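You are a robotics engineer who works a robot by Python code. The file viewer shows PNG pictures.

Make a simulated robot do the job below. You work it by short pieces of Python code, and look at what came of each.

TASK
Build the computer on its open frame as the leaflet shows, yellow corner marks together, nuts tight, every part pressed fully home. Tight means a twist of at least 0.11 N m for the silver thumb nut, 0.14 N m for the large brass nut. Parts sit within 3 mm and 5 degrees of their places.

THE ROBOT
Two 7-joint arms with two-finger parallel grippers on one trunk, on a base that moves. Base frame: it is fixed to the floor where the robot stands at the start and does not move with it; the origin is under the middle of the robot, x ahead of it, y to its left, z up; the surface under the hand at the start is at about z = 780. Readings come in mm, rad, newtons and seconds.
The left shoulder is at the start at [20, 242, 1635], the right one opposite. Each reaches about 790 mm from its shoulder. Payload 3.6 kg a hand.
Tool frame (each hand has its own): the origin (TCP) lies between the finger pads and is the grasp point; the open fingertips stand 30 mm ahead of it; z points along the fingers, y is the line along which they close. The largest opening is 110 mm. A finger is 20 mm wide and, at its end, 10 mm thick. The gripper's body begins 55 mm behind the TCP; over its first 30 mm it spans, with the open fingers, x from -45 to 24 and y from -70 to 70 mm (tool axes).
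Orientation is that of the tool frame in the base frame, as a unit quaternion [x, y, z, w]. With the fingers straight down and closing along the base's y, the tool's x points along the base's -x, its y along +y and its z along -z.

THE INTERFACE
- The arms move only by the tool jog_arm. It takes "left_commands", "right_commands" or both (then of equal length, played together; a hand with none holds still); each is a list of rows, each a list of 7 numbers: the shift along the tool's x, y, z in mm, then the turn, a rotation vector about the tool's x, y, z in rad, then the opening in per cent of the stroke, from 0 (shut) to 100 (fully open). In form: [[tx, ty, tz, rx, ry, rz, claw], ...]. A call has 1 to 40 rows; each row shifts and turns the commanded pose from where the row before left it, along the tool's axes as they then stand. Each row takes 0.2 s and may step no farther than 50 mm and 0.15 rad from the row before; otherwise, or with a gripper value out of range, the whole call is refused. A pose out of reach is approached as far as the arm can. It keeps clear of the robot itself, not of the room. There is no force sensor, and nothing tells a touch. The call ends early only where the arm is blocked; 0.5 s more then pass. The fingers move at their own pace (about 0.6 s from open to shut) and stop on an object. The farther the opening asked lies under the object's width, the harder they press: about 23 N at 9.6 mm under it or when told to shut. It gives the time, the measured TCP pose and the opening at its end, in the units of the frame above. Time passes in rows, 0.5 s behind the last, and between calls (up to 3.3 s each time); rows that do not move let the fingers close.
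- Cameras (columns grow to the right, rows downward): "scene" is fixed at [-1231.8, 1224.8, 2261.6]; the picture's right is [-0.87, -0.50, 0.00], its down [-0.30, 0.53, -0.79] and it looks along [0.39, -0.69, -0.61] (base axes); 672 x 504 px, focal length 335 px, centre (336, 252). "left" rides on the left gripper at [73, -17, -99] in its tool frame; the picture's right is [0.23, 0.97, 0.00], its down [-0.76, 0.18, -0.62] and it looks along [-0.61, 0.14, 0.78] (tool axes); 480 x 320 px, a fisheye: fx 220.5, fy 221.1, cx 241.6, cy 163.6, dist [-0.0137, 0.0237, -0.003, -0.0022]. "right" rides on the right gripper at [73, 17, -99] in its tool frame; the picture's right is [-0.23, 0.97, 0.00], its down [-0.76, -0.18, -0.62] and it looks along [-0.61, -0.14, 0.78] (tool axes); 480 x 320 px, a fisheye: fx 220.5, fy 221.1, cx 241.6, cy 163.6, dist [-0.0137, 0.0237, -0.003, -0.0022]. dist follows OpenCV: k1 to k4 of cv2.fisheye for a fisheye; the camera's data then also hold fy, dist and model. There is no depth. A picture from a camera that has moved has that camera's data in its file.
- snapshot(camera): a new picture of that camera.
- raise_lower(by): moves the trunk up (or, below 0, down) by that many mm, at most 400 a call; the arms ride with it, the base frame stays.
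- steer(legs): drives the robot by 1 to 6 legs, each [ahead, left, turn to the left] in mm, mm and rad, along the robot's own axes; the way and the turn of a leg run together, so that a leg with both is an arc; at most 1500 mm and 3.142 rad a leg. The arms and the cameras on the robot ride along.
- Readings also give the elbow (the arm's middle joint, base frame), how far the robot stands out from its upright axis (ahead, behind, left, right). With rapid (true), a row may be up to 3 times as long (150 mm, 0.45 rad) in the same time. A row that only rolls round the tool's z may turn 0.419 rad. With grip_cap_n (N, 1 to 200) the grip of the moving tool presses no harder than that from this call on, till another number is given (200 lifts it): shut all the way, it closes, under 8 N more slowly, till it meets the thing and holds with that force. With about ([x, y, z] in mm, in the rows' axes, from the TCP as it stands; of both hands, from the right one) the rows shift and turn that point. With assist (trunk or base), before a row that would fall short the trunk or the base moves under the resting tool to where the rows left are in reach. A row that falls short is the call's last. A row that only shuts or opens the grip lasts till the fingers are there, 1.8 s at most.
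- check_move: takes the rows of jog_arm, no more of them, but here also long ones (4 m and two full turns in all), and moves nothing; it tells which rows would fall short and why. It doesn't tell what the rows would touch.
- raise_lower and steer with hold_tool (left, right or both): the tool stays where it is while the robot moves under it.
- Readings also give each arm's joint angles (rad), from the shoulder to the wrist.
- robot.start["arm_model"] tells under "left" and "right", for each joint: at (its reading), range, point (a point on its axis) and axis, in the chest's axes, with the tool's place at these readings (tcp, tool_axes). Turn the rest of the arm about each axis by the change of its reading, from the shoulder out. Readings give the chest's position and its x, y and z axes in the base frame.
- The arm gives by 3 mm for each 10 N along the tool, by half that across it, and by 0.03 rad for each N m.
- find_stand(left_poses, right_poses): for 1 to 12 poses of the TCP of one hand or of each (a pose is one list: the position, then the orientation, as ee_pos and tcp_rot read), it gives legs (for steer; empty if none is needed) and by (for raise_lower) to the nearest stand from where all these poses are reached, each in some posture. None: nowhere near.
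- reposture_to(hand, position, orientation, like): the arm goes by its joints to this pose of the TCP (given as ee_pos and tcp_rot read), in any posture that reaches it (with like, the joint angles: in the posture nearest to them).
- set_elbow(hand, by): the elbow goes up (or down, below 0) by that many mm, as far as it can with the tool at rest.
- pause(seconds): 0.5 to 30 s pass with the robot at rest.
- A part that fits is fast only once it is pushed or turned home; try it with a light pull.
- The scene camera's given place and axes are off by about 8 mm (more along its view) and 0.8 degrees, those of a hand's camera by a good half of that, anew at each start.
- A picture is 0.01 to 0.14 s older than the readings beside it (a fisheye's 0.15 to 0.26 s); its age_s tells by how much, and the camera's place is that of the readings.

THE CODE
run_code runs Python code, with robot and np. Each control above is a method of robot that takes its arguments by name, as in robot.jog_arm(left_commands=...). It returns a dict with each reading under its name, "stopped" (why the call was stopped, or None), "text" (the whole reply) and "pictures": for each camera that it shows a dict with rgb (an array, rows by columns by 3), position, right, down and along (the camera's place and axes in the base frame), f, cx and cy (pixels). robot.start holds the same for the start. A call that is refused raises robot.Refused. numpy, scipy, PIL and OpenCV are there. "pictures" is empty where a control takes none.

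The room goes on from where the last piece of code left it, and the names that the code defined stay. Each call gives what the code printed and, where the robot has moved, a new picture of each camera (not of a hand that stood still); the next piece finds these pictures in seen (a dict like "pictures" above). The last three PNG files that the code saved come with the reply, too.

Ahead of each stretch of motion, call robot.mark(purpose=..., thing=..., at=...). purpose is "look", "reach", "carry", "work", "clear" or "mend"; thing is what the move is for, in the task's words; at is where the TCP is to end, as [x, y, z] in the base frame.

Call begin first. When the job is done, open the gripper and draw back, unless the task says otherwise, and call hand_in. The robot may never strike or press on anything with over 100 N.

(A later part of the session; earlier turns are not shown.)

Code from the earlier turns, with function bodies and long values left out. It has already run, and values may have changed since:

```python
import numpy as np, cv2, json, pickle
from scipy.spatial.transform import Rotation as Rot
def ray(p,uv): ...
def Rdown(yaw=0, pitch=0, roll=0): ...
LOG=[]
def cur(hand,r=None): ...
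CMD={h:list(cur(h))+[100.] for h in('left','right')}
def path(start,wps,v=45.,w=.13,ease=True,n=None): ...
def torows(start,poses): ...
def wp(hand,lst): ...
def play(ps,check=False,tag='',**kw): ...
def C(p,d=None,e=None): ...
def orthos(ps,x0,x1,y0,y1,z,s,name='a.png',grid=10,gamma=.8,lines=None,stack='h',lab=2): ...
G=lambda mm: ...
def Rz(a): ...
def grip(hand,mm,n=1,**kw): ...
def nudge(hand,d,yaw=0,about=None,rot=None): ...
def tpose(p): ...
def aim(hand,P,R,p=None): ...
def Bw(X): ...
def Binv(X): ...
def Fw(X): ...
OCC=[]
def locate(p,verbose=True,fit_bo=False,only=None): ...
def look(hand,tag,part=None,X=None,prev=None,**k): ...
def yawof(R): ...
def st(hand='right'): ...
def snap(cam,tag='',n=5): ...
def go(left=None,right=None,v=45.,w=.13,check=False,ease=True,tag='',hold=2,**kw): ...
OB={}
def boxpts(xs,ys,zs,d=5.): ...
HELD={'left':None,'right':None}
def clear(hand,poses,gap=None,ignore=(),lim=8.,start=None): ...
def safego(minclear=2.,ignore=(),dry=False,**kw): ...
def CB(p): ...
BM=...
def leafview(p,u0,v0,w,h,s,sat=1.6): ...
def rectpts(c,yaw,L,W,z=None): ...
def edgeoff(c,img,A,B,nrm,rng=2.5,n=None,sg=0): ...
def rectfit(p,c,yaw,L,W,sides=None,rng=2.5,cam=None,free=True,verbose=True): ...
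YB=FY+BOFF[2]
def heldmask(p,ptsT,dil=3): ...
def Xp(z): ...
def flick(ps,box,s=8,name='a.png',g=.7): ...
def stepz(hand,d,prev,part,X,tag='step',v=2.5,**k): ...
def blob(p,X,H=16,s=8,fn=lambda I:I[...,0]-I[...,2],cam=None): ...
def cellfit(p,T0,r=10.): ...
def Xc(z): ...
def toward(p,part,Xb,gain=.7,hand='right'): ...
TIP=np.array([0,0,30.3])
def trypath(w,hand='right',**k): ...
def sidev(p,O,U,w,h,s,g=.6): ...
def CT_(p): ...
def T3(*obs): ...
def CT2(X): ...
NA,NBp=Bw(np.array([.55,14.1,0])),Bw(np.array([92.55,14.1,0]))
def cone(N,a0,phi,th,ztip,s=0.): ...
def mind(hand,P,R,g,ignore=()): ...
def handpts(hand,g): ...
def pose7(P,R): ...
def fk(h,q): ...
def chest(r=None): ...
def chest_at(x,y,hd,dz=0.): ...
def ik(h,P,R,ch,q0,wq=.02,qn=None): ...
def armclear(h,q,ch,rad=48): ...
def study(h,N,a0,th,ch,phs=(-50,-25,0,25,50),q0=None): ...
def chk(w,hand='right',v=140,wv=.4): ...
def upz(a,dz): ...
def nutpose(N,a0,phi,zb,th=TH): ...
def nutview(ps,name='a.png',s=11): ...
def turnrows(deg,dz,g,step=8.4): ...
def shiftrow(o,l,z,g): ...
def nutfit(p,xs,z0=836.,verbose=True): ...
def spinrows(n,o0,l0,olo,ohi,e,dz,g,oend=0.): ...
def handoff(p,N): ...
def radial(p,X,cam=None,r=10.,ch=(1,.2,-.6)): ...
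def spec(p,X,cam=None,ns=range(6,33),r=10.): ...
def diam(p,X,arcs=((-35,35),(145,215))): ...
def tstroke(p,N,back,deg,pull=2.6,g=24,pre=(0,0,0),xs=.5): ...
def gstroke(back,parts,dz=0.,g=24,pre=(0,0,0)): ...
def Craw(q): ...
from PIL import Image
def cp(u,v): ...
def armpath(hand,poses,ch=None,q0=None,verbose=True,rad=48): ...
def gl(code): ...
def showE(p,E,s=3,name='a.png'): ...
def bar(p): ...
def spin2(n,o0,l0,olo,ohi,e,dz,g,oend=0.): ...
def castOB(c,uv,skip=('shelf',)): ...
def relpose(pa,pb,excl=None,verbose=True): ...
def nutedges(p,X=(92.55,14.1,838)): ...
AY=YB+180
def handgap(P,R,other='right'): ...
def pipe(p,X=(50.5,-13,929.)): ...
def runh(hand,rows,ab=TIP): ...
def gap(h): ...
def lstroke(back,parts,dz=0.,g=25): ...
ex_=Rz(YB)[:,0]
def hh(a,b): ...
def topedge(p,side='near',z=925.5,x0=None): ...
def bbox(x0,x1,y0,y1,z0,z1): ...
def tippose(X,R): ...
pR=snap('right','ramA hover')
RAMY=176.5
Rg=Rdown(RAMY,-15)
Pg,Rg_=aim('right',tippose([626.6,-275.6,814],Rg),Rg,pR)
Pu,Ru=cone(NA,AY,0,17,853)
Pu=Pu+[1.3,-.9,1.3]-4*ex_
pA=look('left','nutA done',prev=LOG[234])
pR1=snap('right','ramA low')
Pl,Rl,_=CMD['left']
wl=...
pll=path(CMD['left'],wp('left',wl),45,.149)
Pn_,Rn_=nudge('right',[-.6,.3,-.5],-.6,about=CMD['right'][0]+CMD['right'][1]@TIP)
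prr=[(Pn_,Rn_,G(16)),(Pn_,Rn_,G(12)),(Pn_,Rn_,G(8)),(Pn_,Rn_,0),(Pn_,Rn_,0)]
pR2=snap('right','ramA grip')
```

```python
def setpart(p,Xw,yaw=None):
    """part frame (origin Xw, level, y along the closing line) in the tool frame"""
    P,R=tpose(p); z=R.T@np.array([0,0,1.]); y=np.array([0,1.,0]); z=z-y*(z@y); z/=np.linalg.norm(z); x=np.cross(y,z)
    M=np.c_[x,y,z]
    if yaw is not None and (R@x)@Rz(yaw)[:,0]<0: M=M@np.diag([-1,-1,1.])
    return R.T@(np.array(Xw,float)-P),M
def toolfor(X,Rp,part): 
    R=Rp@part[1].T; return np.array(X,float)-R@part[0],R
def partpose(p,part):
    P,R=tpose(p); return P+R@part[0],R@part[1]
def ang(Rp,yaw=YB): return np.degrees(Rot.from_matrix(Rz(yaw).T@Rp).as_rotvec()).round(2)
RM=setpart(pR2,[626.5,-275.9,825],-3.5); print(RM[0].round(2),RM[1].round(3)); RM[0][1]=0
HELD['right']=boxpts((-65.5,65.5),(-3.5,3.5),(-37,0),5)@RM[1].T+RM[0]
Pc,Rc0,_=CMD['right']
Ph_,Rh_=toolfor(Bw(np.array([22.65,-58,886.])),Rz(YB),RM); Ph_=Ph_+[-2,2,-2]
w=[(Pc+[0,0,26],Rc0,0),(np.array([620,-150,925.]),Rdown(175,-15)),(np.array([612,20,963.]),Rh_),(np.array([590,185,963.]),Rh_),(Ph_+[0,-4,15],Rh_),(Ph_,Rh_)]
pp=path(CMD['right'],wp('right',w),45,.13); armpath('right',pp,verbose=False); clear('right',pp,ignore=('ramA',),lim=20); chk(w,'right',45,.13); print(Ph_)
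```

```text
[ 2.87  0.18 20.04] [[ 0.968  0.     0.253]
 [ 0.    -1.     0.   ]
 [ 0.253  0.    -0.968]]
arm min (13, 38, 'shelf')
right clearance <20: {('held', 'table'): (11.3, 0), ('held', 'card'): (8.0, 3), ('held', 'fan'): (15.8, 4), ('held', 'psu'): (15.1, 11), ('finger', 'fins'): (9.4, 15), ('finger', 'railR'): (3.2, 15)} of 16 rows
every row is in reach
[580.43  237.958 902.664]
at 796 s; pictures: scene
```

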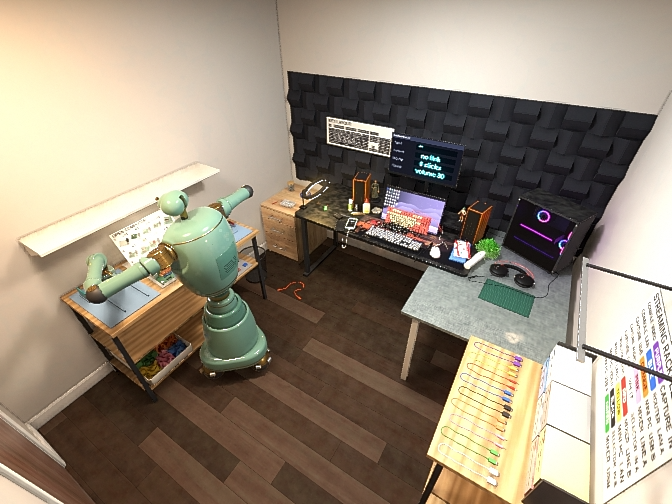

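```python
Ph_,Rh_=toolfor(Bw(np.array([22.65,-60,884.])),Rz(YB),RM); Ph_=Ph_+[-2,1,-2]
w=[(Pc+[0,0,28],Rc0,0),(np.array([618,-205,930.]),Rdown(175,-15)),(np.array([610,20,963.]),Rh_),(np.array([590,185,963.]),Rh_),(Ph_+[0,-5,18],Rh_),(Ph_,Rh_)]
robot.mark(purpose='carry',thing='RAM module',at=[float(a) for a in Ph_])
ok=safego(right=w,v=42,w=.13,minclear=5,ignore=('ramA',),hold=3); st()
def ramlook(tag,prev=None,part=None,pts=None,hand='right'):
    part=part or RM; p=snap(hand,tag)
    if prev is not None: p['e']=prev['e'].copy()
    p['mask']=heldmask(p,HELD[hand] if pts is None else pts); locate(p,verbose=prev is None); X,Rp=partpose(p,part)
    print(p['id'],'part',Binv(X).round(2),'ang',ang(Rp),'cmd-true',(CMD[hand][0]-tpose(p)[0]).round(1),'gap',p['gap']); return p
if ok:
    p=ramlook('ram1 over'); im,d=showE(p,locate(p)); im.save('a.png')
```

```text
right clearance <8: {('finger', 'railR'): (6.2, 16)} of 17 rows
every row is in reach
right [582.4 233.9 904.6] yaw 173.6 c-m [-2.2  1.1 -3.9] [-0.    0.09 -0.09] gap 6.0 q7 -0.513 bow -0.1525 None
loc 259 n 263 med 0.12 e [-0.08  0.38  0.  ] [ 0.2  -0.07 -0.07] sd [0.18 0.16 0.13]
259 part [ 21.87 -59.78 885.39] ang [ 0.17 -0.18  0.02] cmd-true [-1.2  0.7 -3.4] gap 6.0
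loc 259 n 263 med 0.12 e [-0.08  0.38  0.01] [ 0.2  -0.07 -0.07] sd [0.18 0.16 0.13]
at 801 s; pictures: scene, right, a.png
```

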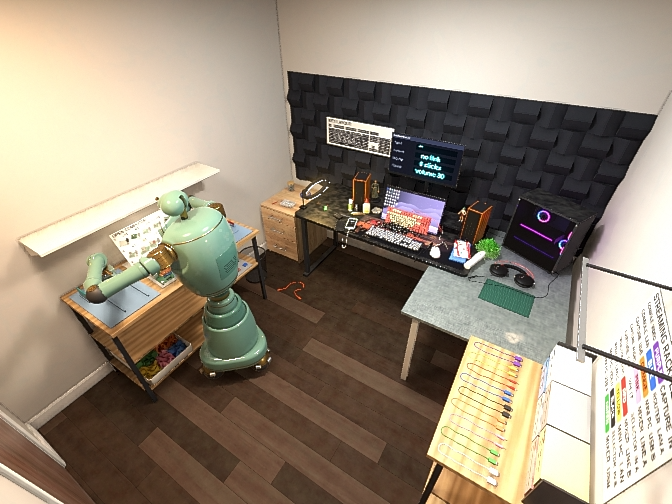

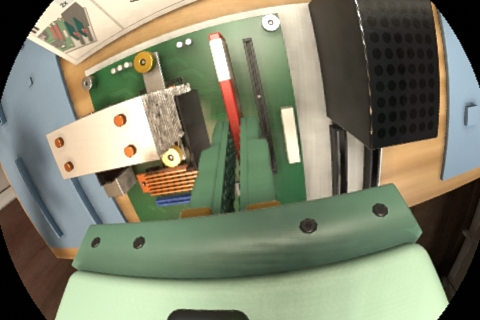

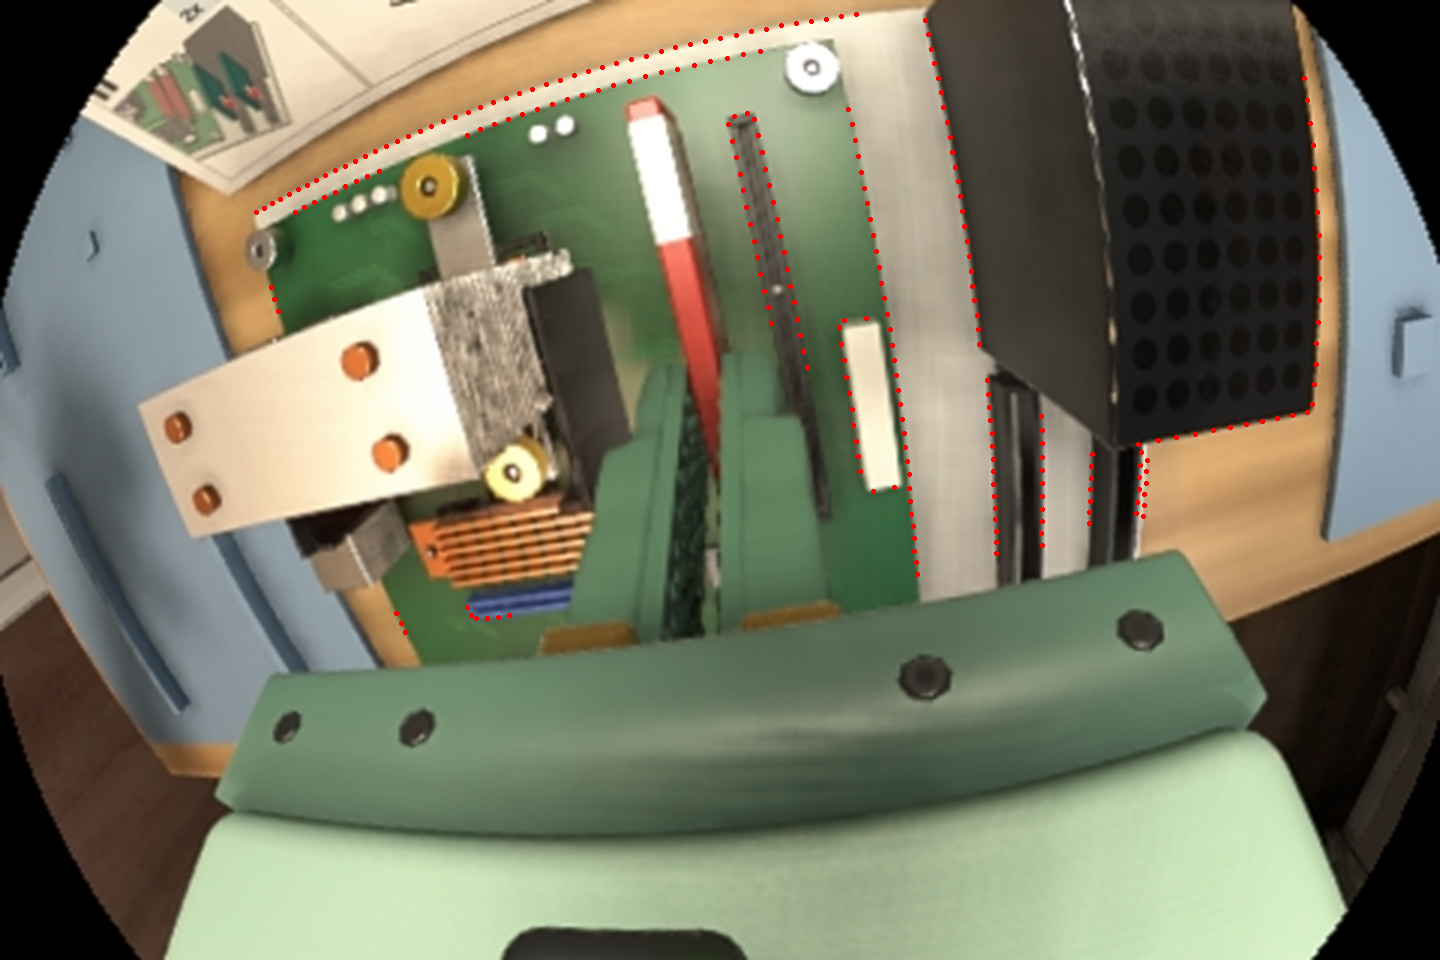

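```python
def CP(p,part):
    c=C(p); X,M=partpose(p,part); q=dict(c); q['position']=(c['position']-X)@M
    for k in('right','down','along'): q[k]=c[k]@M
    q.pop('cam',None); q['id']=p['id']; return q
for q_ in(pR1,pR2,p):
    a=rectfit(q_,[0,0,0],0,131,7,sides={'+y':[(20,28),(38,60)],'-y':[(38,60)],'+x':[(-1.5,1.5)]},free=False,cam=CP(q_,RM))
I1=orthos([CP(pR2,RM),CP(p,RM)],0,75,-16,12,0,10,None,5)
I2=orthos([CB(p),CB(LOG[246]),CB(LOG[233])],20,95,-88,-46,814.3,10,None,5,gamma=.5)
Image.fromarray(np.hstack([I1,I2[:,420:]])).save('a.png')
# finger profile: back-project the silhouette on the plane tool x=+10
c=C(p); P,R=tpose(p)
def ontool(uv,ax,val):
    d=ray(c,uv)@R; o=(c['position']-P)@R; return (o+d*(val-o[ax])/d[ax]).round(1)
for uv in((645,385),(632,440),(605,456),(590,520),(568,622),(545,635),(776,380),(782,415),(801,425),(815,510),(830,600)): print(uv,ontool((uv[0]/3-.5,uv[1]/3-.5),0,10))
```

```text
rect 257 [-1.15  0.4   0.  ] yaw 0.22 L 131.00 W 7.00 med 0.1 n 22
rect 258 [-0.38 -0.74  0.  ] yaw 0.98 L 131.00 W 7.00 med 0.1 n 22
rect 259 [-1.05 -0.86  0.  ] yaw 0.87 L 131.00 W 7.00 med 0.11 n 22
(645, 385) [ 10.  -13.   23.6]
(632, 440) [ 10.  -13.3   3.1]
(605, 456) [ 10.  -18.1  -0.4]
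(590, 520) [ 10.  -17.9 -18.1]
(568, 622) [ 10.  -17.7 -39.6]
(545, 635) [ 10.  -20.9 -41.5]
(776, 380) [10.  14.3 14.9]
(782, 415) [10.  14.6  2. ]
(801, 425) [10.  17.7 -2.2]
(815, 510) [ 10.   17.7 -24.7]
(830, 600) [ 10.   17.9 -42.2]
at 801 s; pictures: a.png
```

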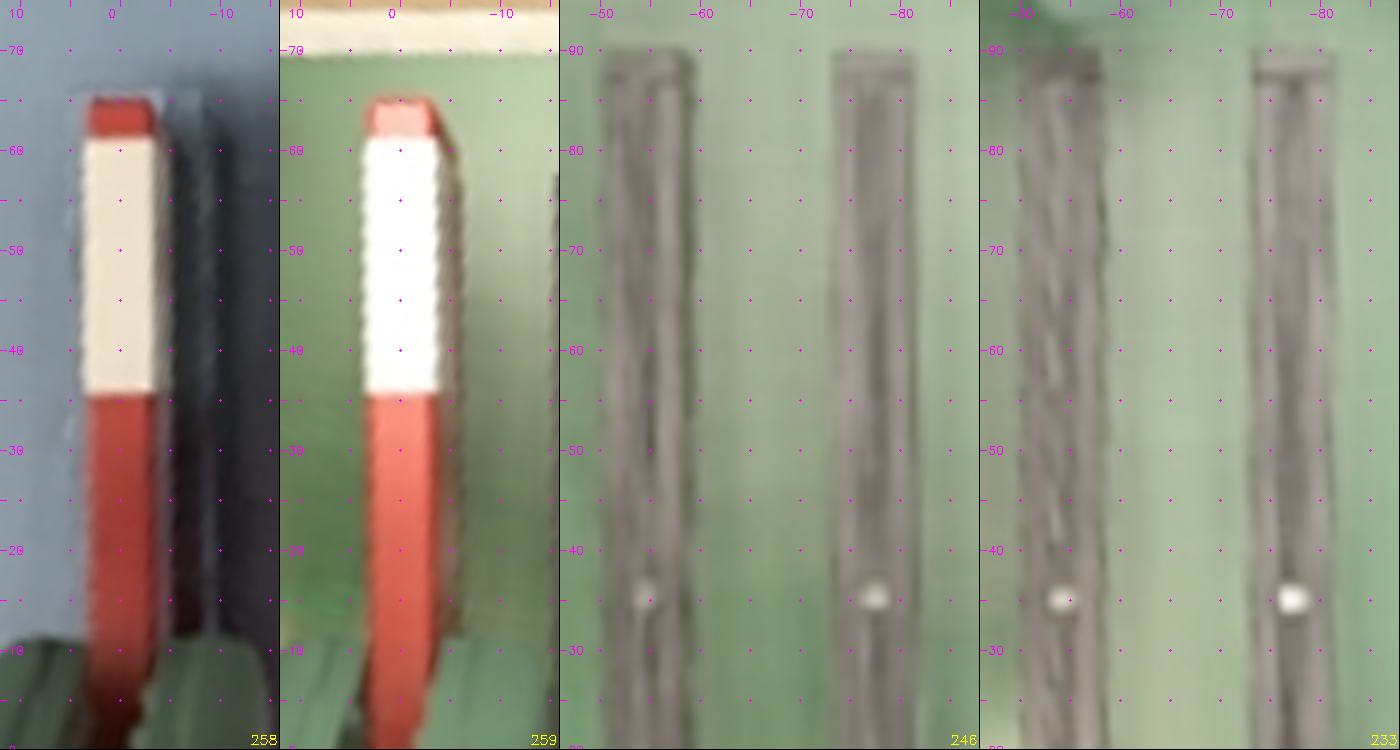

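```python
def place(p,part,Xb,gain=.8,yaw=YB,gr=.7,hand='right',v=8,tag='step',extra=(0,0,0),via=None,**k):
    X,Rp=partpose(p,part); d=Bw(np.array(Xb,float))-X; d[:2]*=gain; rv=np.degrees(Rot.from_matrix(Rz(yaw)@Rp.T).as_rotvec())*gr
    Pc,Rc_,_=CMD[hand]; Pn,Rn=nudge(hand,d+np.array(extra,float),rot=rv,about=Pc+Rc_@part[0])
    w=[(Pn,Rn)] if via is None else [(Pn+[0,0,via],Rn),(Pn,Rn)]
    go(**{hand:w},v=v,w=.05,ease=False,hold=2,**k); return ramlook(tag,p,part,hand=hand)
p=place(p,RM,[22.65,-54.2,856],.9,via=8,v=10)
orthos([CB(p)],40,100,-88,-40,814.3,10,'a.png',5,gamma=.6);
```

```text
260 part [ 22.22 -55.8  855.74] ang [ 0.15 -0.24  0.  ] cmd-true [-0.6  1.8 -3.1] gap 6.0
at 802 s; pictures: scene, right, a.png
```

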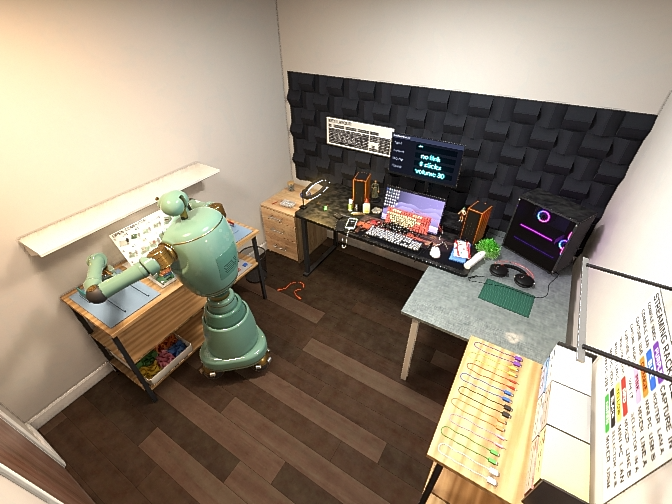

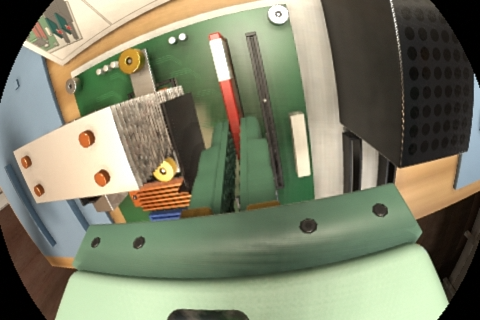

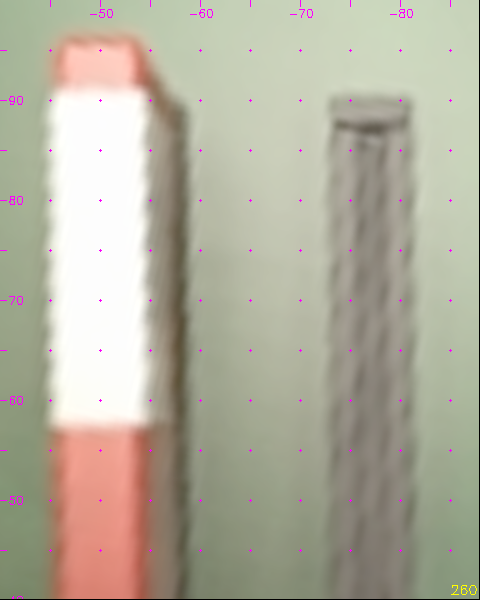

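```python
p=place(p,RM,[22.65,-54.25,852.5],.9,v=4)
```

```text
261 part [ 22.84 -54.26 853.19] ang [ 0.13 -0.25  0.05] cmd-true [-0.8  1.7 -3.7] gap 6.0
at 803 s; pictures: scene
```

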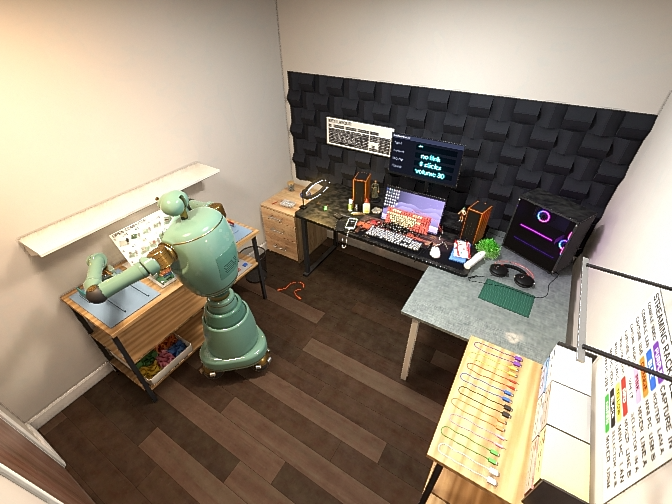

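```python
def down(p,part,d,tag='step',v=3,hand='right',**k):
    d=np.array(d,float); go(**{hand:[nudge(hand,Rz(YB)@d)]},v=v,ease=False,hold=2,**k); return ramlook(tag,p,part,hand=hand)
p=down(p,RM,[0,0,-5])
if (CMD['right'][0]-tpose(p)[0])[2]>-4.8: p=down(p,RM,[0,0,-4])
```

```text
262 part [ 23.07 -54.27 849.53] ang [ 0.17 -0.44 -0.08] cmd-true [-1.   1.7 -5.1] gap 6.0
at 804 s; pictures: scene, right
```

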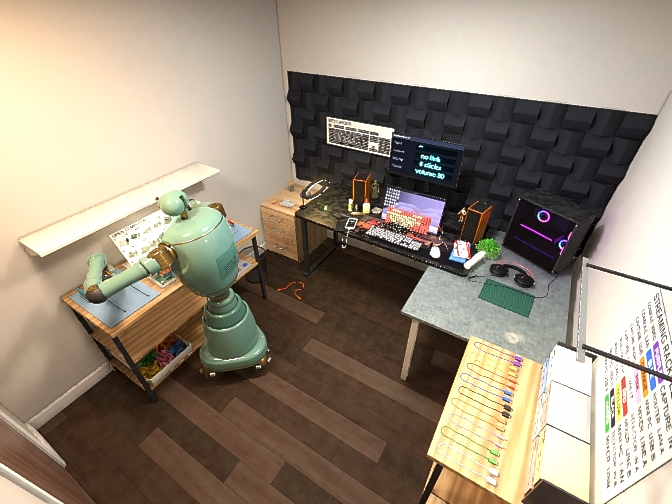

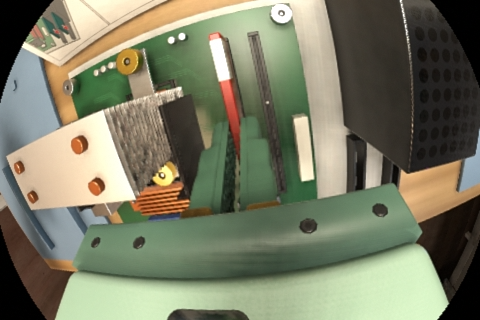

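```python
I1=orthos([CB(LOG[i]) for i in(248,214,174,262)],-55,-25,-88,-46,814.3,8,None,5,gamma=.5)
I2=orthos([CB(LOG[i]) for i in(246,260,261,262)],70,100,-88,-46,814.3,8,None,5,gamma=.5)
I3=orthos([CP(LOG[i],RM) for i in(259,260,261,262)],42,72,-21,21,0,8,None,5,gamma=1)
Image.fromarray(np.vstack([I2,I1,I3])).save('a.png')
print(BM)
```

```text
{'board': [np.float64(-109.23972647792534), np.float64(109.83613803395953), np.float64(-109.96806301459014), np.float64(109.76361611747264), np.float64(805.1182393034409), np.float64(806.9182393034408)], 'chip': [np.float64(-66.00002265100994), np.float64(-49.53344020829034), np.float64(-73.96276835843629), np.float64(-34.202169504611554), np.float64(806.9182393034408), np.float64(811.2927144967858)], 'atx': [np.float64(-33.4050303774185), np.float64(21.22870989695615), np.float64(-105.42126841650462), np.float64(-94.22351526197298), np.float64(806.9182393034408), np.float64(818.9051074717285)], 'pcie': [np.float64(-63.53752652498833), np.float64(-55.492735599777625), np.float64(-25.379656919671262), np.float64(65.61835029826075), np.float64(806.9182393034408), np.float64(814.7271950212393)], 'x1': [np.float64(-97.36718450446622), np.float64(-89.7237174522595), np.float64(35.94398546988855), np.float64(68.31118228824788), np.float64(806.9182393034408), np.float64(814.7295852224627)], 'ram1': [np.float64(-44.58861572200302), np.float64(89.78089614962373), np.float64(-58.09055156856742), np.float64(-50.37550739659059), np.float64(806.9182393034408), np.float64(814.4618114646393)], 'ram2': [np.float64(-44.727307326146885), np.float64(90.15157747203789), np.float64(-81.21938958013156), np.float64(-73.32898452172174), np.float64(806.9182393034408), np.float64(814.1604793104219)], 'cpu': [np.float64(22.81002926075545), np.float64(70.50349750346236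), np.float64(-9.653305567215629), np.float64(37.515024705249225), np.float64(806.9182393034408), np.float64(812.7846846460906)], 'm2': [np.float64(-37.36484161856884), np.float64(-21.432211871262794), np.float64(-21.996467436501614), np.float64(63.504010199364906), np.float64(806.9182393034408), np.float64(809.4550015365351)], 'bat': [np.float64(-91.85376855009054), np.float64(-66.4992810207965), np.float64(-70.95148306882534), np.float64(-45.16368911069414), np.float64(806.9182393034408), np.float64(811.7445641175024)], 'io': [np.float64(-30.000196025652695), np.float64(66.8422089954069), np.float64(84.1554113208009), np.float64(109.4999505498125), np.float64(806.9182393034408), np.float64(840.5546251931555)], 'vrm': [np.float64(4.999885725275507), np.float64(66.65236733535792), np.float64(65.62462958468878), np.float64(81.49988792174514), np.float64(806.9182393034408), np.float64(827.8146258660258)]}
at 804 s; pictures: a.png
```

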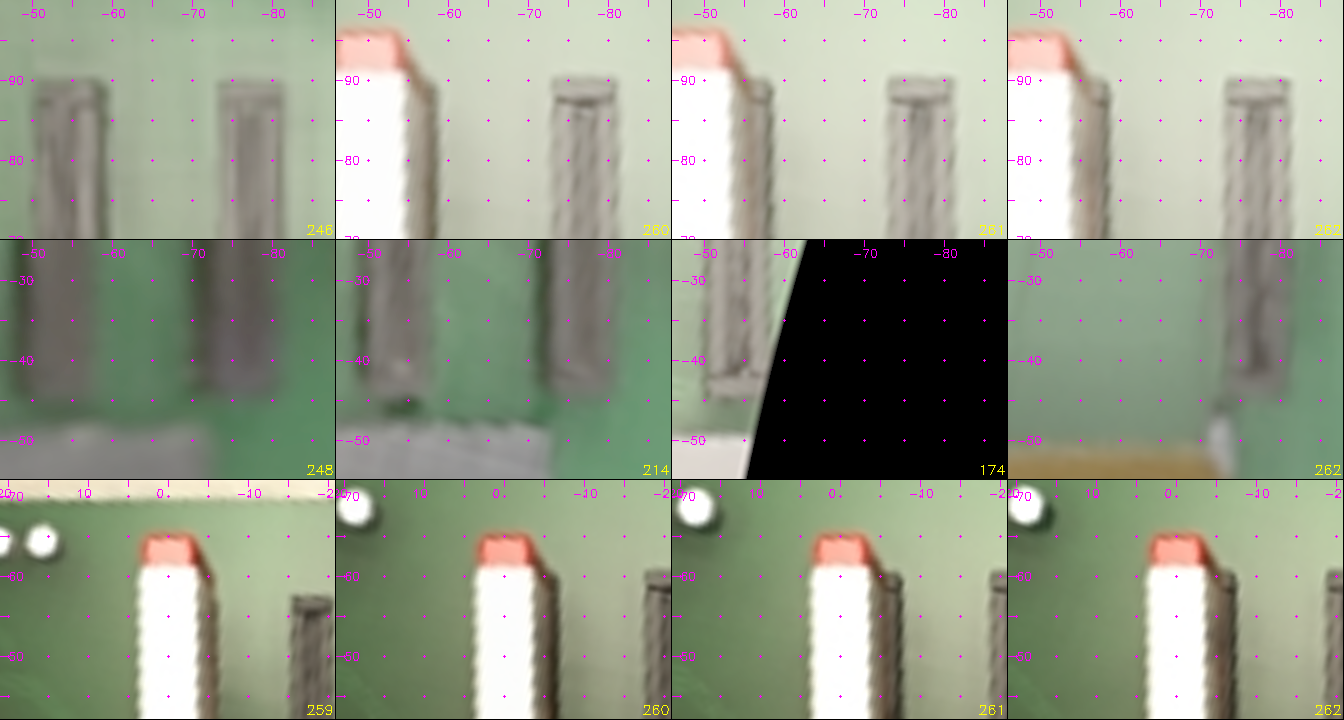

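```python
robot.mark(purpose='work',thing='RAM module',at=[float(a) for a in cur('right')[0]-[0,0,5]])
p=down(p,RM,[-.5,0,-3],v=2)
```

```text
263 part [ 23.17 -54.   847.76] ang [ 0.05 -0.36  0.01] cmd-true [-1.7  1.5 -6.3] gap 6.0
at 805 s; pictures: scene
```

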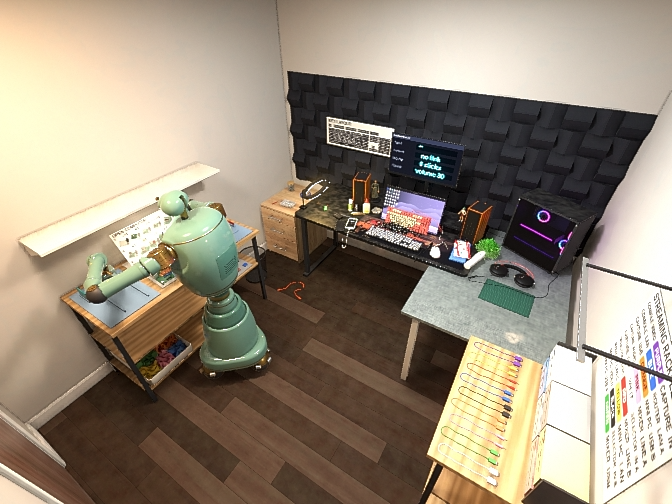

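```python
def inhand_far(p):
    c=CP(p,RM); img=p['rgb'].astype(float)**.8
    o=[np.mean([a[1] for a in edgeoff(c,img,np.array([x,-1.,0]),np.array([x,1.,0]),np.array([1.,0,0]),1.5)])+x for x in(65.2,61.3,35.6)]
    print('   in hand: far end, label ends',np.round(o,2))
inhand_far(LOG[261]); inhand_far(p)
p=down(p,RM,[0,0,-3.5],v=2); inhand_far(p)
p=down(p,RM,[0,0,-2.5],v=2); inhand_far(p)
```

```text
in hand: far end, label ends [64.4 61.2 35.7]
   in hand: far end, label ends [64.4 61.2 35.7]
264 part [ 23.17 -54.12 844.16] ang [ 0.2  -0.29  0.  ] cmd-true [-1.7  1.7 -6.2] gap 6.0
   in hand: far end, label ends [64.4  61.2  35.67]
265 part [ 23.2  -54.12 843.93] ang [ 0.22 -0.29  0.01] cmd-true [-1.7  1.7 -8.5] gap 6.0
   in hand: far end, label ends [64.4  61.23 35.67]
at 807 s; pictures: scene, right
```

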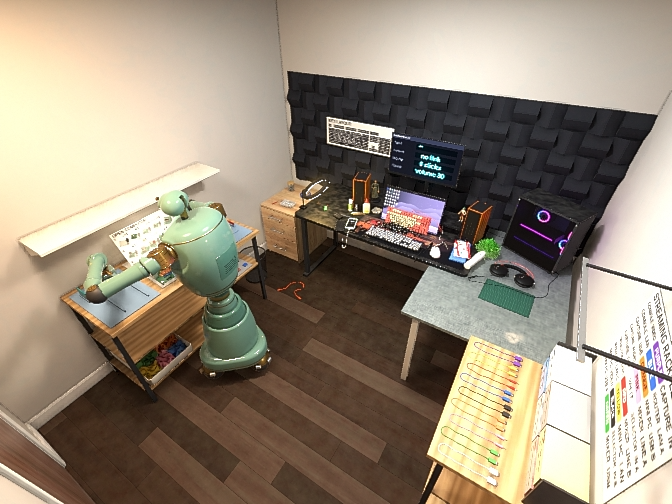

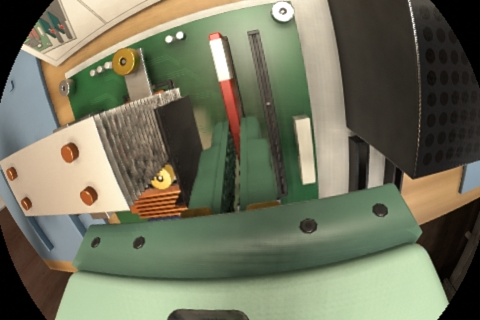

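```python
p=down(p,RM,[-.3,0,-4],v=2); inhand_far(p)
```

```text
266 part [ 23.15 -53.9  843.48] ang [ 0.22 -0.53  0.03] cmd-true [ -1.9   1.5 -12. ] gap 6.0
   in hand: far end, label ends [64.5 61.3 35.7]
at 808 s; pictures: scene
```

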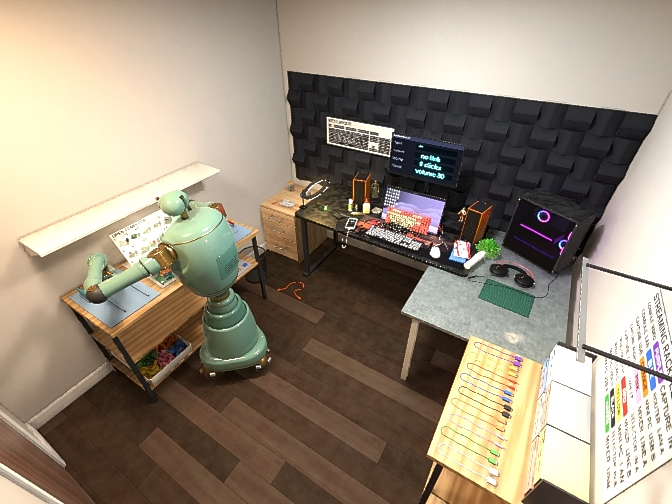

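```python
p=down(p,RM,[1.0,0,10.6],v=4); inhand_far(p)
```

```text
267 part [ 23.23 -54.59 843.26] ang [ 0.4  -0.13  0.04] cmd-true [-1.   2.1 -1.2] gap 5.8
   in hand: far end, label ends [64.6 61.4 35.6]
at 809 s; pictures: scene
```

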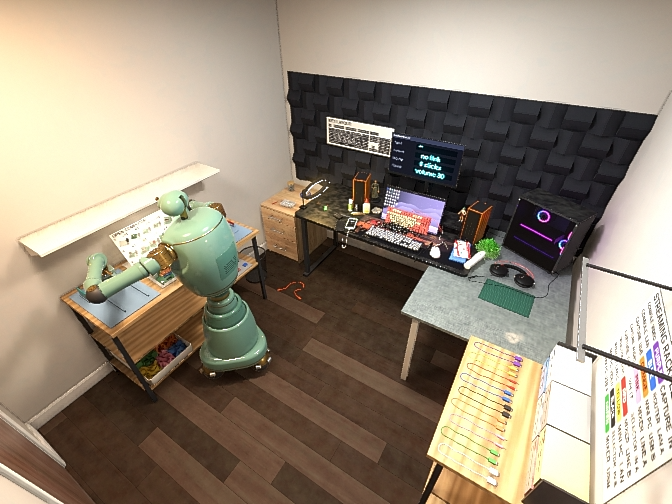

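```python
for q_ in(pR,pR1): a=rectfit(q_,[623.3,-326,825.],-3.3,130.6,7,sides={'-y':[(-55,30),(38,60)],'+x':[(-1.5,1.5)]},free=False)
OB['ramS1']=bbox(-42.5,88.3,-57.7,-50.7,807,843.7); del OB['ramA']; HELD['right']=None
OCC.append(('B',[-43,89,-58,-50.4,807,844,262]))
Pc,Rc0,_=CMD['right']; ey_=Rz(YB)[:,1]
Rg=Rdown(176.7,-15); Pg=tippose([a[0][0],a[0][1]+.3,814],Rg)+[-2.3,0,-1.9]
w=[(Pc+[0,0,20]-.5*ey_,Rc0,G(10)),(Pc+[0,0,50]-8*ey_,Rc0,G(12)),(np.array([592,175,945.]),Rc0,G(14)),(np.array([610,20,945.]),Rc0,G(16)),(np.array([615,-230,910.]),Rg,G(18)),(Pg+[0,0,28],Rg,G(18)),(Pg,Rg,G(18))]
robot.mark(purpose='clear',thing='RAM module',at=[float(a) for a in Pc+[0,0,50]])
grip('right',10,2)
robot.mark(purpose='reach',thing='RAM module',at=[float(a) for a in Pg])
pp=path(CMD['right'],wp('right',w),42,.13); armpath('right',pp,verbose=False)
ok=safego(right=w,v=42,w=.13,minclear=-1,ignore=('ramS1',),dry=True)
```

```text
rect 255 [ 623.47 -324.55  825.  ] yaw -3.79 L 130.60 W 7.00 med 0.12 n 45
rect 257 [ 623.17 -325.07  825.  ] yaw -3.76 L 130.60 W 7.00 med 0.1 n 45
arm min (1, 46, 'shelf')
right clearance <8: {('finger', 'fins'): (5.0, 0), ('finger', 'railR'): (-2.1, 0), ('body', 'fins'): (7.7, 0), ('finger', 'ramB'): (0.6, 18)} of 19 rows
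every row is in reach
NOT RUN
at 810 s; pictures: scene, right
```

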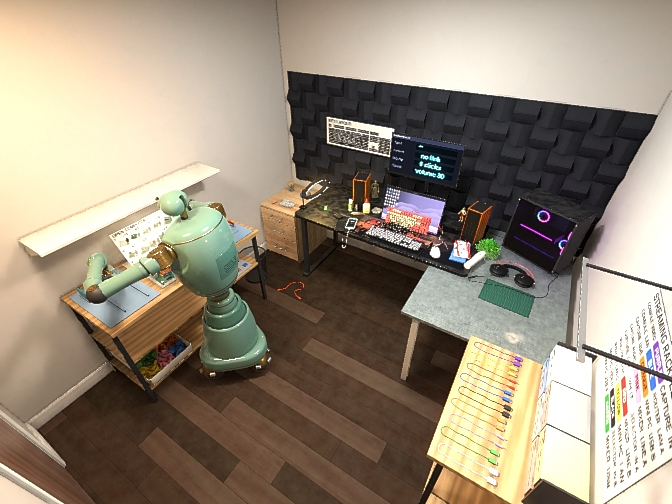

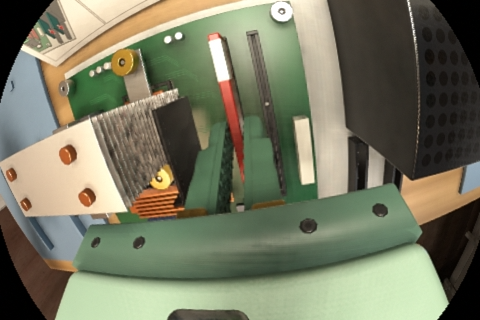

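```python
Rg=Rdown(176.4,-15); Pg=tippose([623.3,-325.0,814],Rg)+[-2.3,0,-1.9]; w[-3:]=[(np.array([615,-230,910.]),Rg,G(18)),(Pg+[0,0,28],Rg,G(18)),(Pg,Rg,G(18))]
pp=path(CMD['right'],wp('right',w),42,.13); mid=tuple([(pp[-2][0]+pp[-1][0])/2]+list(pp[-1][1:])); pp=pp[:-1]+[(pp[-1][0]+[0,0,3],)+tuple(pp[-1][1:])]+[pp[-1]]*3
play({'right':pp}); st()
pR1=snap('right','ramB low'); P,R=tpose(pR1); print((P+R@TIP).round(2),yawof(R))
a=rectfit(pR1,[623.3,-325,825.],-3.6,130.6,7,sides={'+y':[(-25,28),(38,60)],'+x':[(-1.5,1.5)],'-x':[(0,2)]},free=False)
orthos([pR1],550,700,-345,-260,825,5.5,'a.png',10);
```

```text
right [ 616.1 -326.9  840.9] yaw 176.6 c-m [-2.9  2.4  0.5] [-0.42  0.41 -0.31] gap 17.5 q7 -2.862 bow -0.1518 None
[ 623.42 -327.14  811.99] 176.48023860151503
rect 268 [ 624.64 -326.37  825.  ] yaw -3.33 L 130.60 W 7.00 med 0.2 n 35
at 814 s; pictures: scene, right, a.png
```

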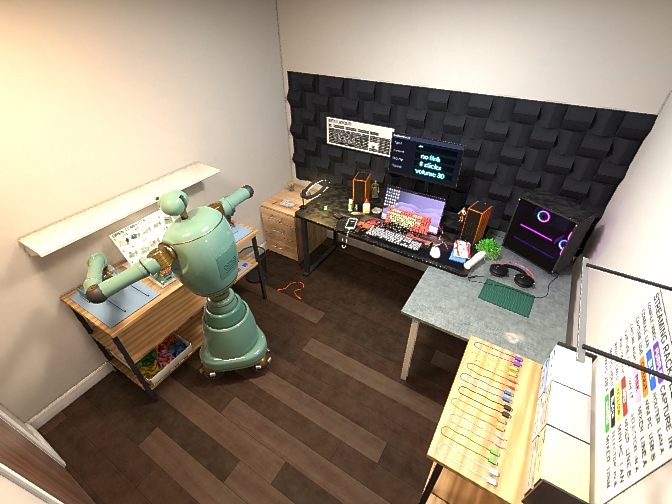

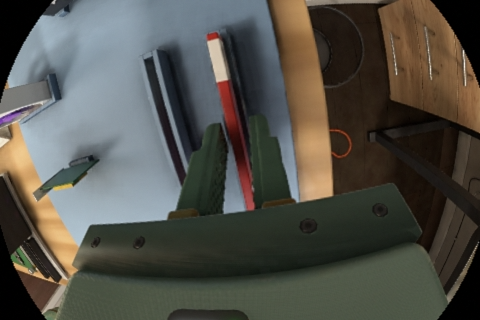

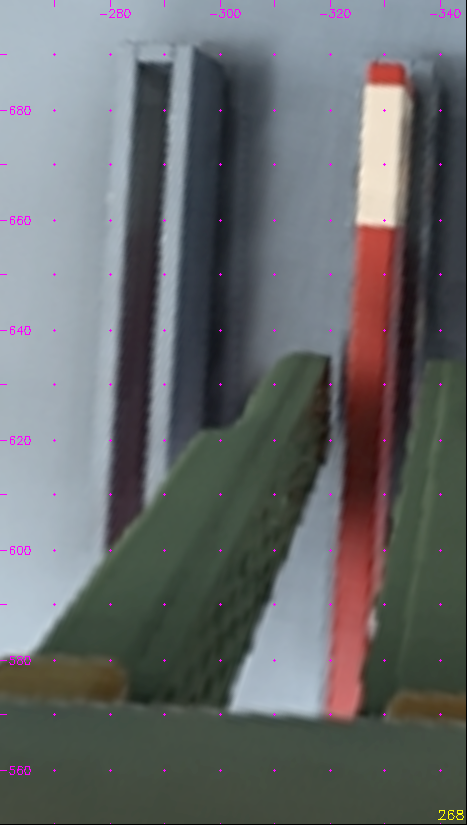

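```python
Pn_,Rn_=nudge('right',[0,.8,1.0])
play({'right':[(Pn_,Rn_,G(16)),(Pn_,Rn_,G(11)),(Pn_,Rn_,G(7)),(Pn_,Rn_,0),(Pn_,Rn_,0),(Pn_,Rn_,0)]}); st()
pR2=snap('right','ramB grip'); P,R=tpose(pR2); print((P+R@TIP).round(2),yawof(R))
RM=setpart(pR2,[623.4,-326.4,825],-3.5); print(RM[0].round(2),RM[1].round(3)); RM[0][1]=0; inhand_far(pR2)
c=CP(pR2,RM); img=pR2['rgb'].astype(float)**.8
print([round(np.median([a[1] for a in edgeoff(c,img,np.array([40,s*3.5,0]),np.array([58,s*3.5,0]),np.array([0,s,0.]),1.5)]),2) for s in(1,-1)])
```

```text
right [ 616.1 -324.9  843.1] yaw 176.3 c-m [-2.9  1.2 -0.7] [-0.68  0.31 -0.11] gap 5.9 q7 -2.859 bow -0.1519 None
[ 623.4  -324.9   813.58] 176.32519803958385
[ 3.08  1.36 19.29] [[ 0.965  0.     0.262]
 [ 0.    -1.     0.   ]
 [ 0.262  0.    -0.965]]
   in hand: far end, label ends [65.43 61.4  35.83]
[np.float64(-0.1), np.float64(0.1)]
at 816 s; pictures: scene, right
```

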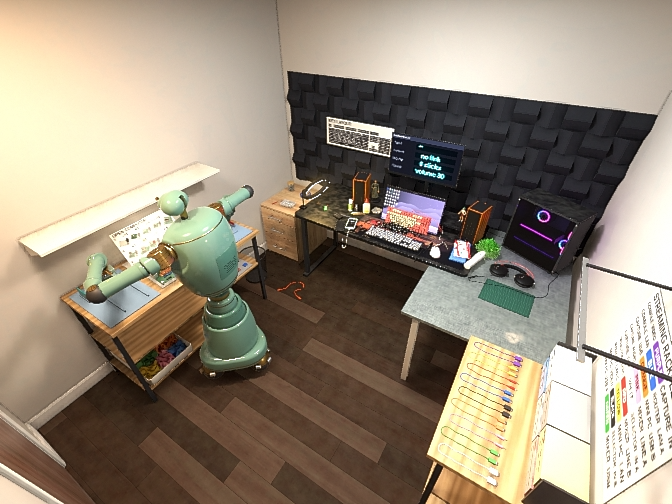

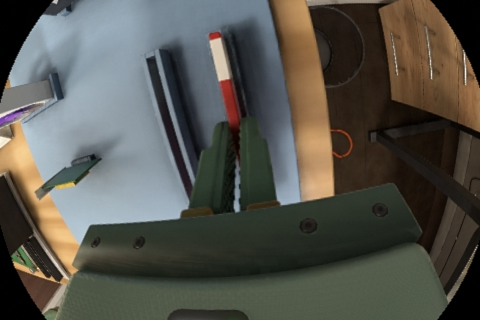

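```python
HELD['right']=boxpts((-65.5,65.5),(-3.5,3.5),(-37,0),5)@RM[1].T+RM[0]
OB['holdA']=dict(OB['ramB']); OB['holdA']=dict(c=np.array([626.5,-276,797.]),h=np.array([71,9,9.]),R=Rz(-3.5)); OB['holdB']=dict(c=np.array([623.4,-325.5,797.]),h=np.array([71,9,9.]),R=Rz(-3.5)); del OB['ramB']
Pc,Rc0,_=CMD['right']
Ph_,Rh_=toolfor(Bw(np.array([23.0,-77.2,859.])),Rz(YB),RM); Ph_=Ph_+[-1,1.2,-3.3]
w=[(Pc+[0,0,30],Rc0,0),(np.array([616,-215,930.]),Rdown(175,-15)),(np.array([610,20,963.]),Rh_),(np.array([588,180,963.]),Rh_),(Ph_+[0,-3,35],Rh_),(Ph_+[0,0,8],Rh_),(Ph_,Rh_)]
robot.mark(purpose='carry',thing='RAM module',at=[float(a) for a in Ph_])
ok=safego(right=w,v=42,w=.13,minclear=4,ignore=('holdB','ram2'),hold=3); st()
if ok:
    p=ramlook('ram2 over'); inhand_far(p)
    for z in(843.,844.): rectfit(p,[23,-54.2,z],0,130.6,7,sides={'+y':[(5,30),(38,60)],'+x':[(-1.5,1.5)]},free=False,cam=CB(p))
    orthos([CB(p)],-50,100,-100,-30,843.7,6,'a.png',10);
```

```text
right clearance <8: {('finger', 'ramS1'): (4.0, 17)} of 18 rows
every row is in reach
right [580.9 216.1 877. ] yaw 173.9 c-m [-1.5  2.  -3.5] [-0.12  0.11 -0.33] gap 5.9 q7 -0.534 bow -0.1532 None
loc 270 n 163 med 0.16 e [-0.06  0.16 -0.24] [ 0.13 -0.   -0.  ] sd [0.17 0.18 0.18]
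270 part [ 22.4  -77.78 858.78] ang [ 0.31 -0.04  0.37] cmd-true [-0.3  1.9 -3.1] gap 5.9
   in hand: far end, label ends [64.63 61.5  35.8 ]
rect 270 [ 23.08 -54.99 843.  ] yaw 1.03 L 130.60 W 7.00 med 0.1 n 21
rect 270 [ 22.88 -55.31 844.  ] yaw 1.02 L 130.60 W 7.00 med 0.1 n 21
at 820 s; pictures: scene, right, a.png
```

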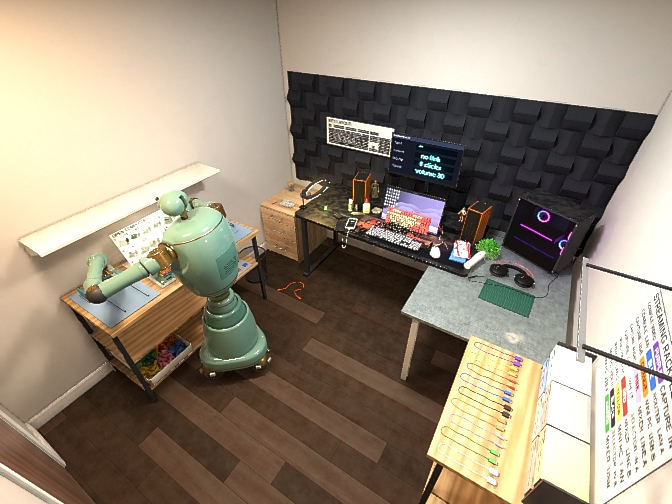

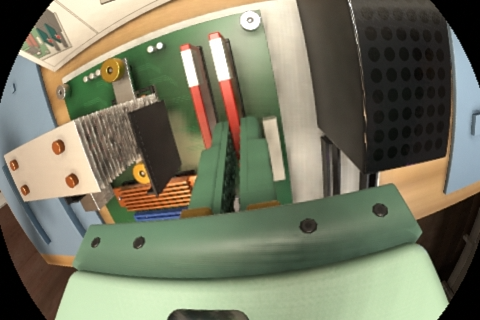

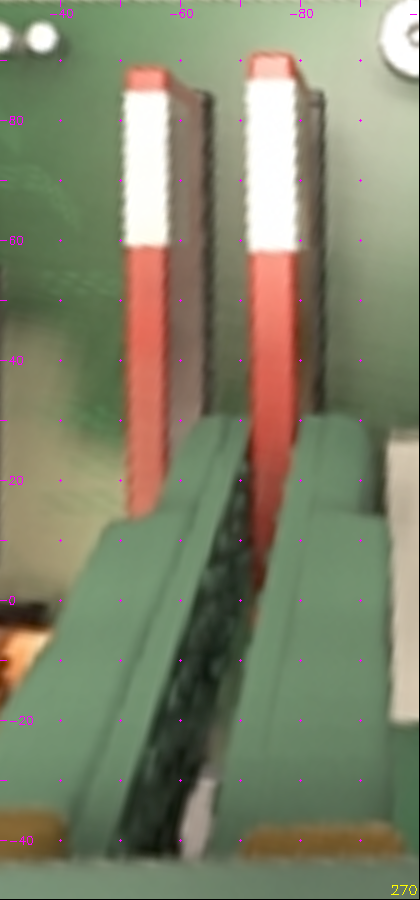

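```python
p=place(p,RM,[22.95,-77.3,852.8],.9,v=4)
X,Rp=partpose(p,RM); xb=Binv(X)
if abs(xb[0]-23)<.45 and abs(xb[1]+77.25)<.45:
    robot.mark(purpose='work',thing='RAM module',at=[float(a) for a in cur('right')[0]-[0,0,9]])
    p=down(p,RM,[-.2,0,-7],v=2.5)
```

```text
271 part [ 23.36 -77.76 852.44] ang [ 0.3  -0.11 -0.13] cmd-true [-0.7  2.3 -2.7] gap 5.9
at 821 s; pictures: scene, right
```

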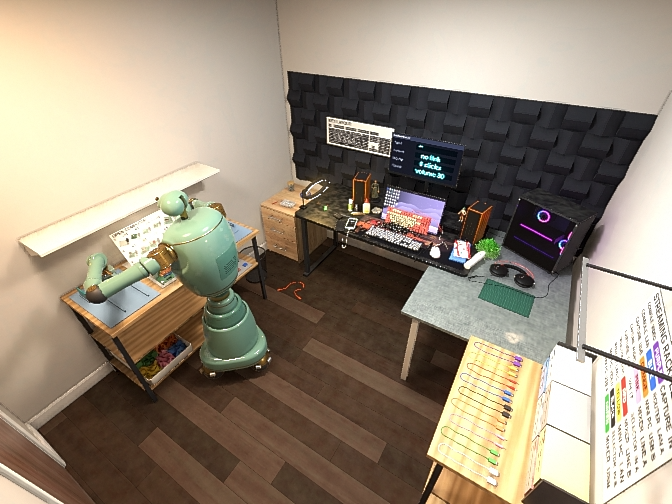

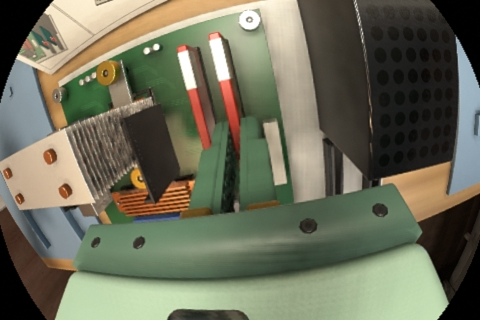

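```python
robot.mark(purpose='work',thing='RAM module',at=[float(a) for a in cur('right')[0]-[0,0,9]])
go(right=[nudge('right',Rz(YB)@np.array([-.6,.35,-.3]))],ease=False,hold=0)
p=down(p,RM,[-.2,0,-7],v=2.5)
```

```text
272 part [ 23.07 -77.35 849.16] ang [ 0.21 -0.28 -0.14] cmd-true [-1.2  2.3 -6.7] gap 5.9
at 823 s; pictures: scene, right
```

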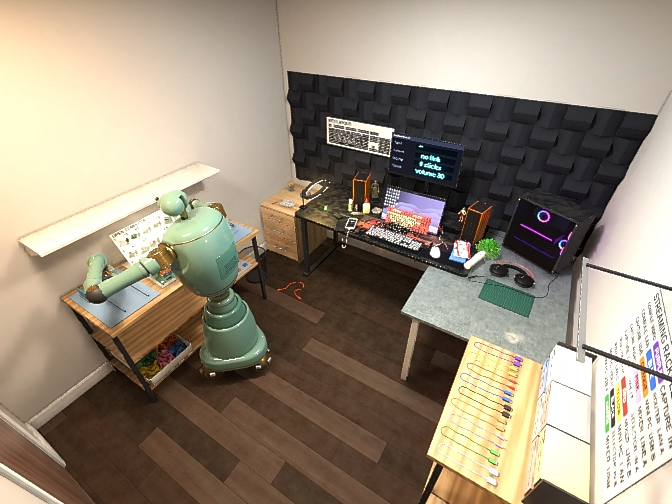

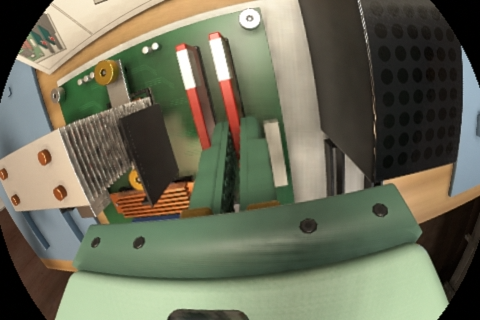

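```python
p=down(p,RM,[-.2,-.2,-3.5],v=2); inhand_far(p)
```

```text
273 part [ 22.96 -77.29 847.  ] ang [ 0.22 -0.49 -0.11] cmd-true [-1.2  2.1 -8. ] gap 5.9
   in hand: far end, label ends [64.63 61.5  35.8 ]
at 824 s; pictures: scene
```

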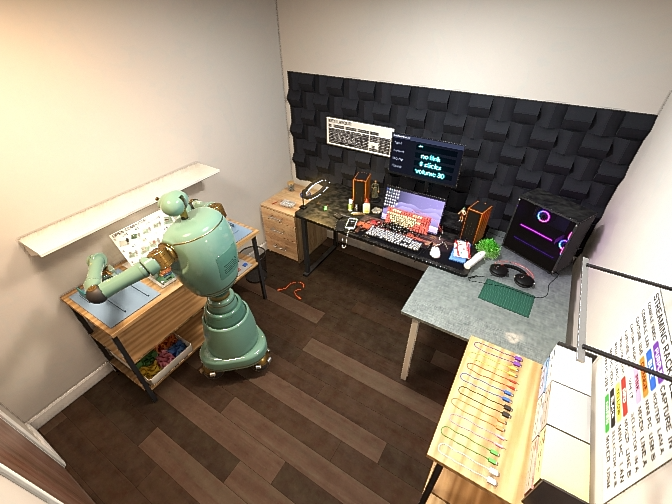

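```python
p=down(p,RM,[-.3,0,-7.3],v=2.2); inhand_far(p)
orthos([CB(p)],40,100,-90,-40,843.7,12,'a.png',5);
```

```text
274 part [ 23.21 -77.   843.58] ang [ 0.13 -0.64 -0.12] cmd-true [ -1.7   1.8 -11.9] gap 5.9
   in hand: far end, label ends [64.57 61.47 35.83]
at 825 s; pictures: scene, right, a.png
```

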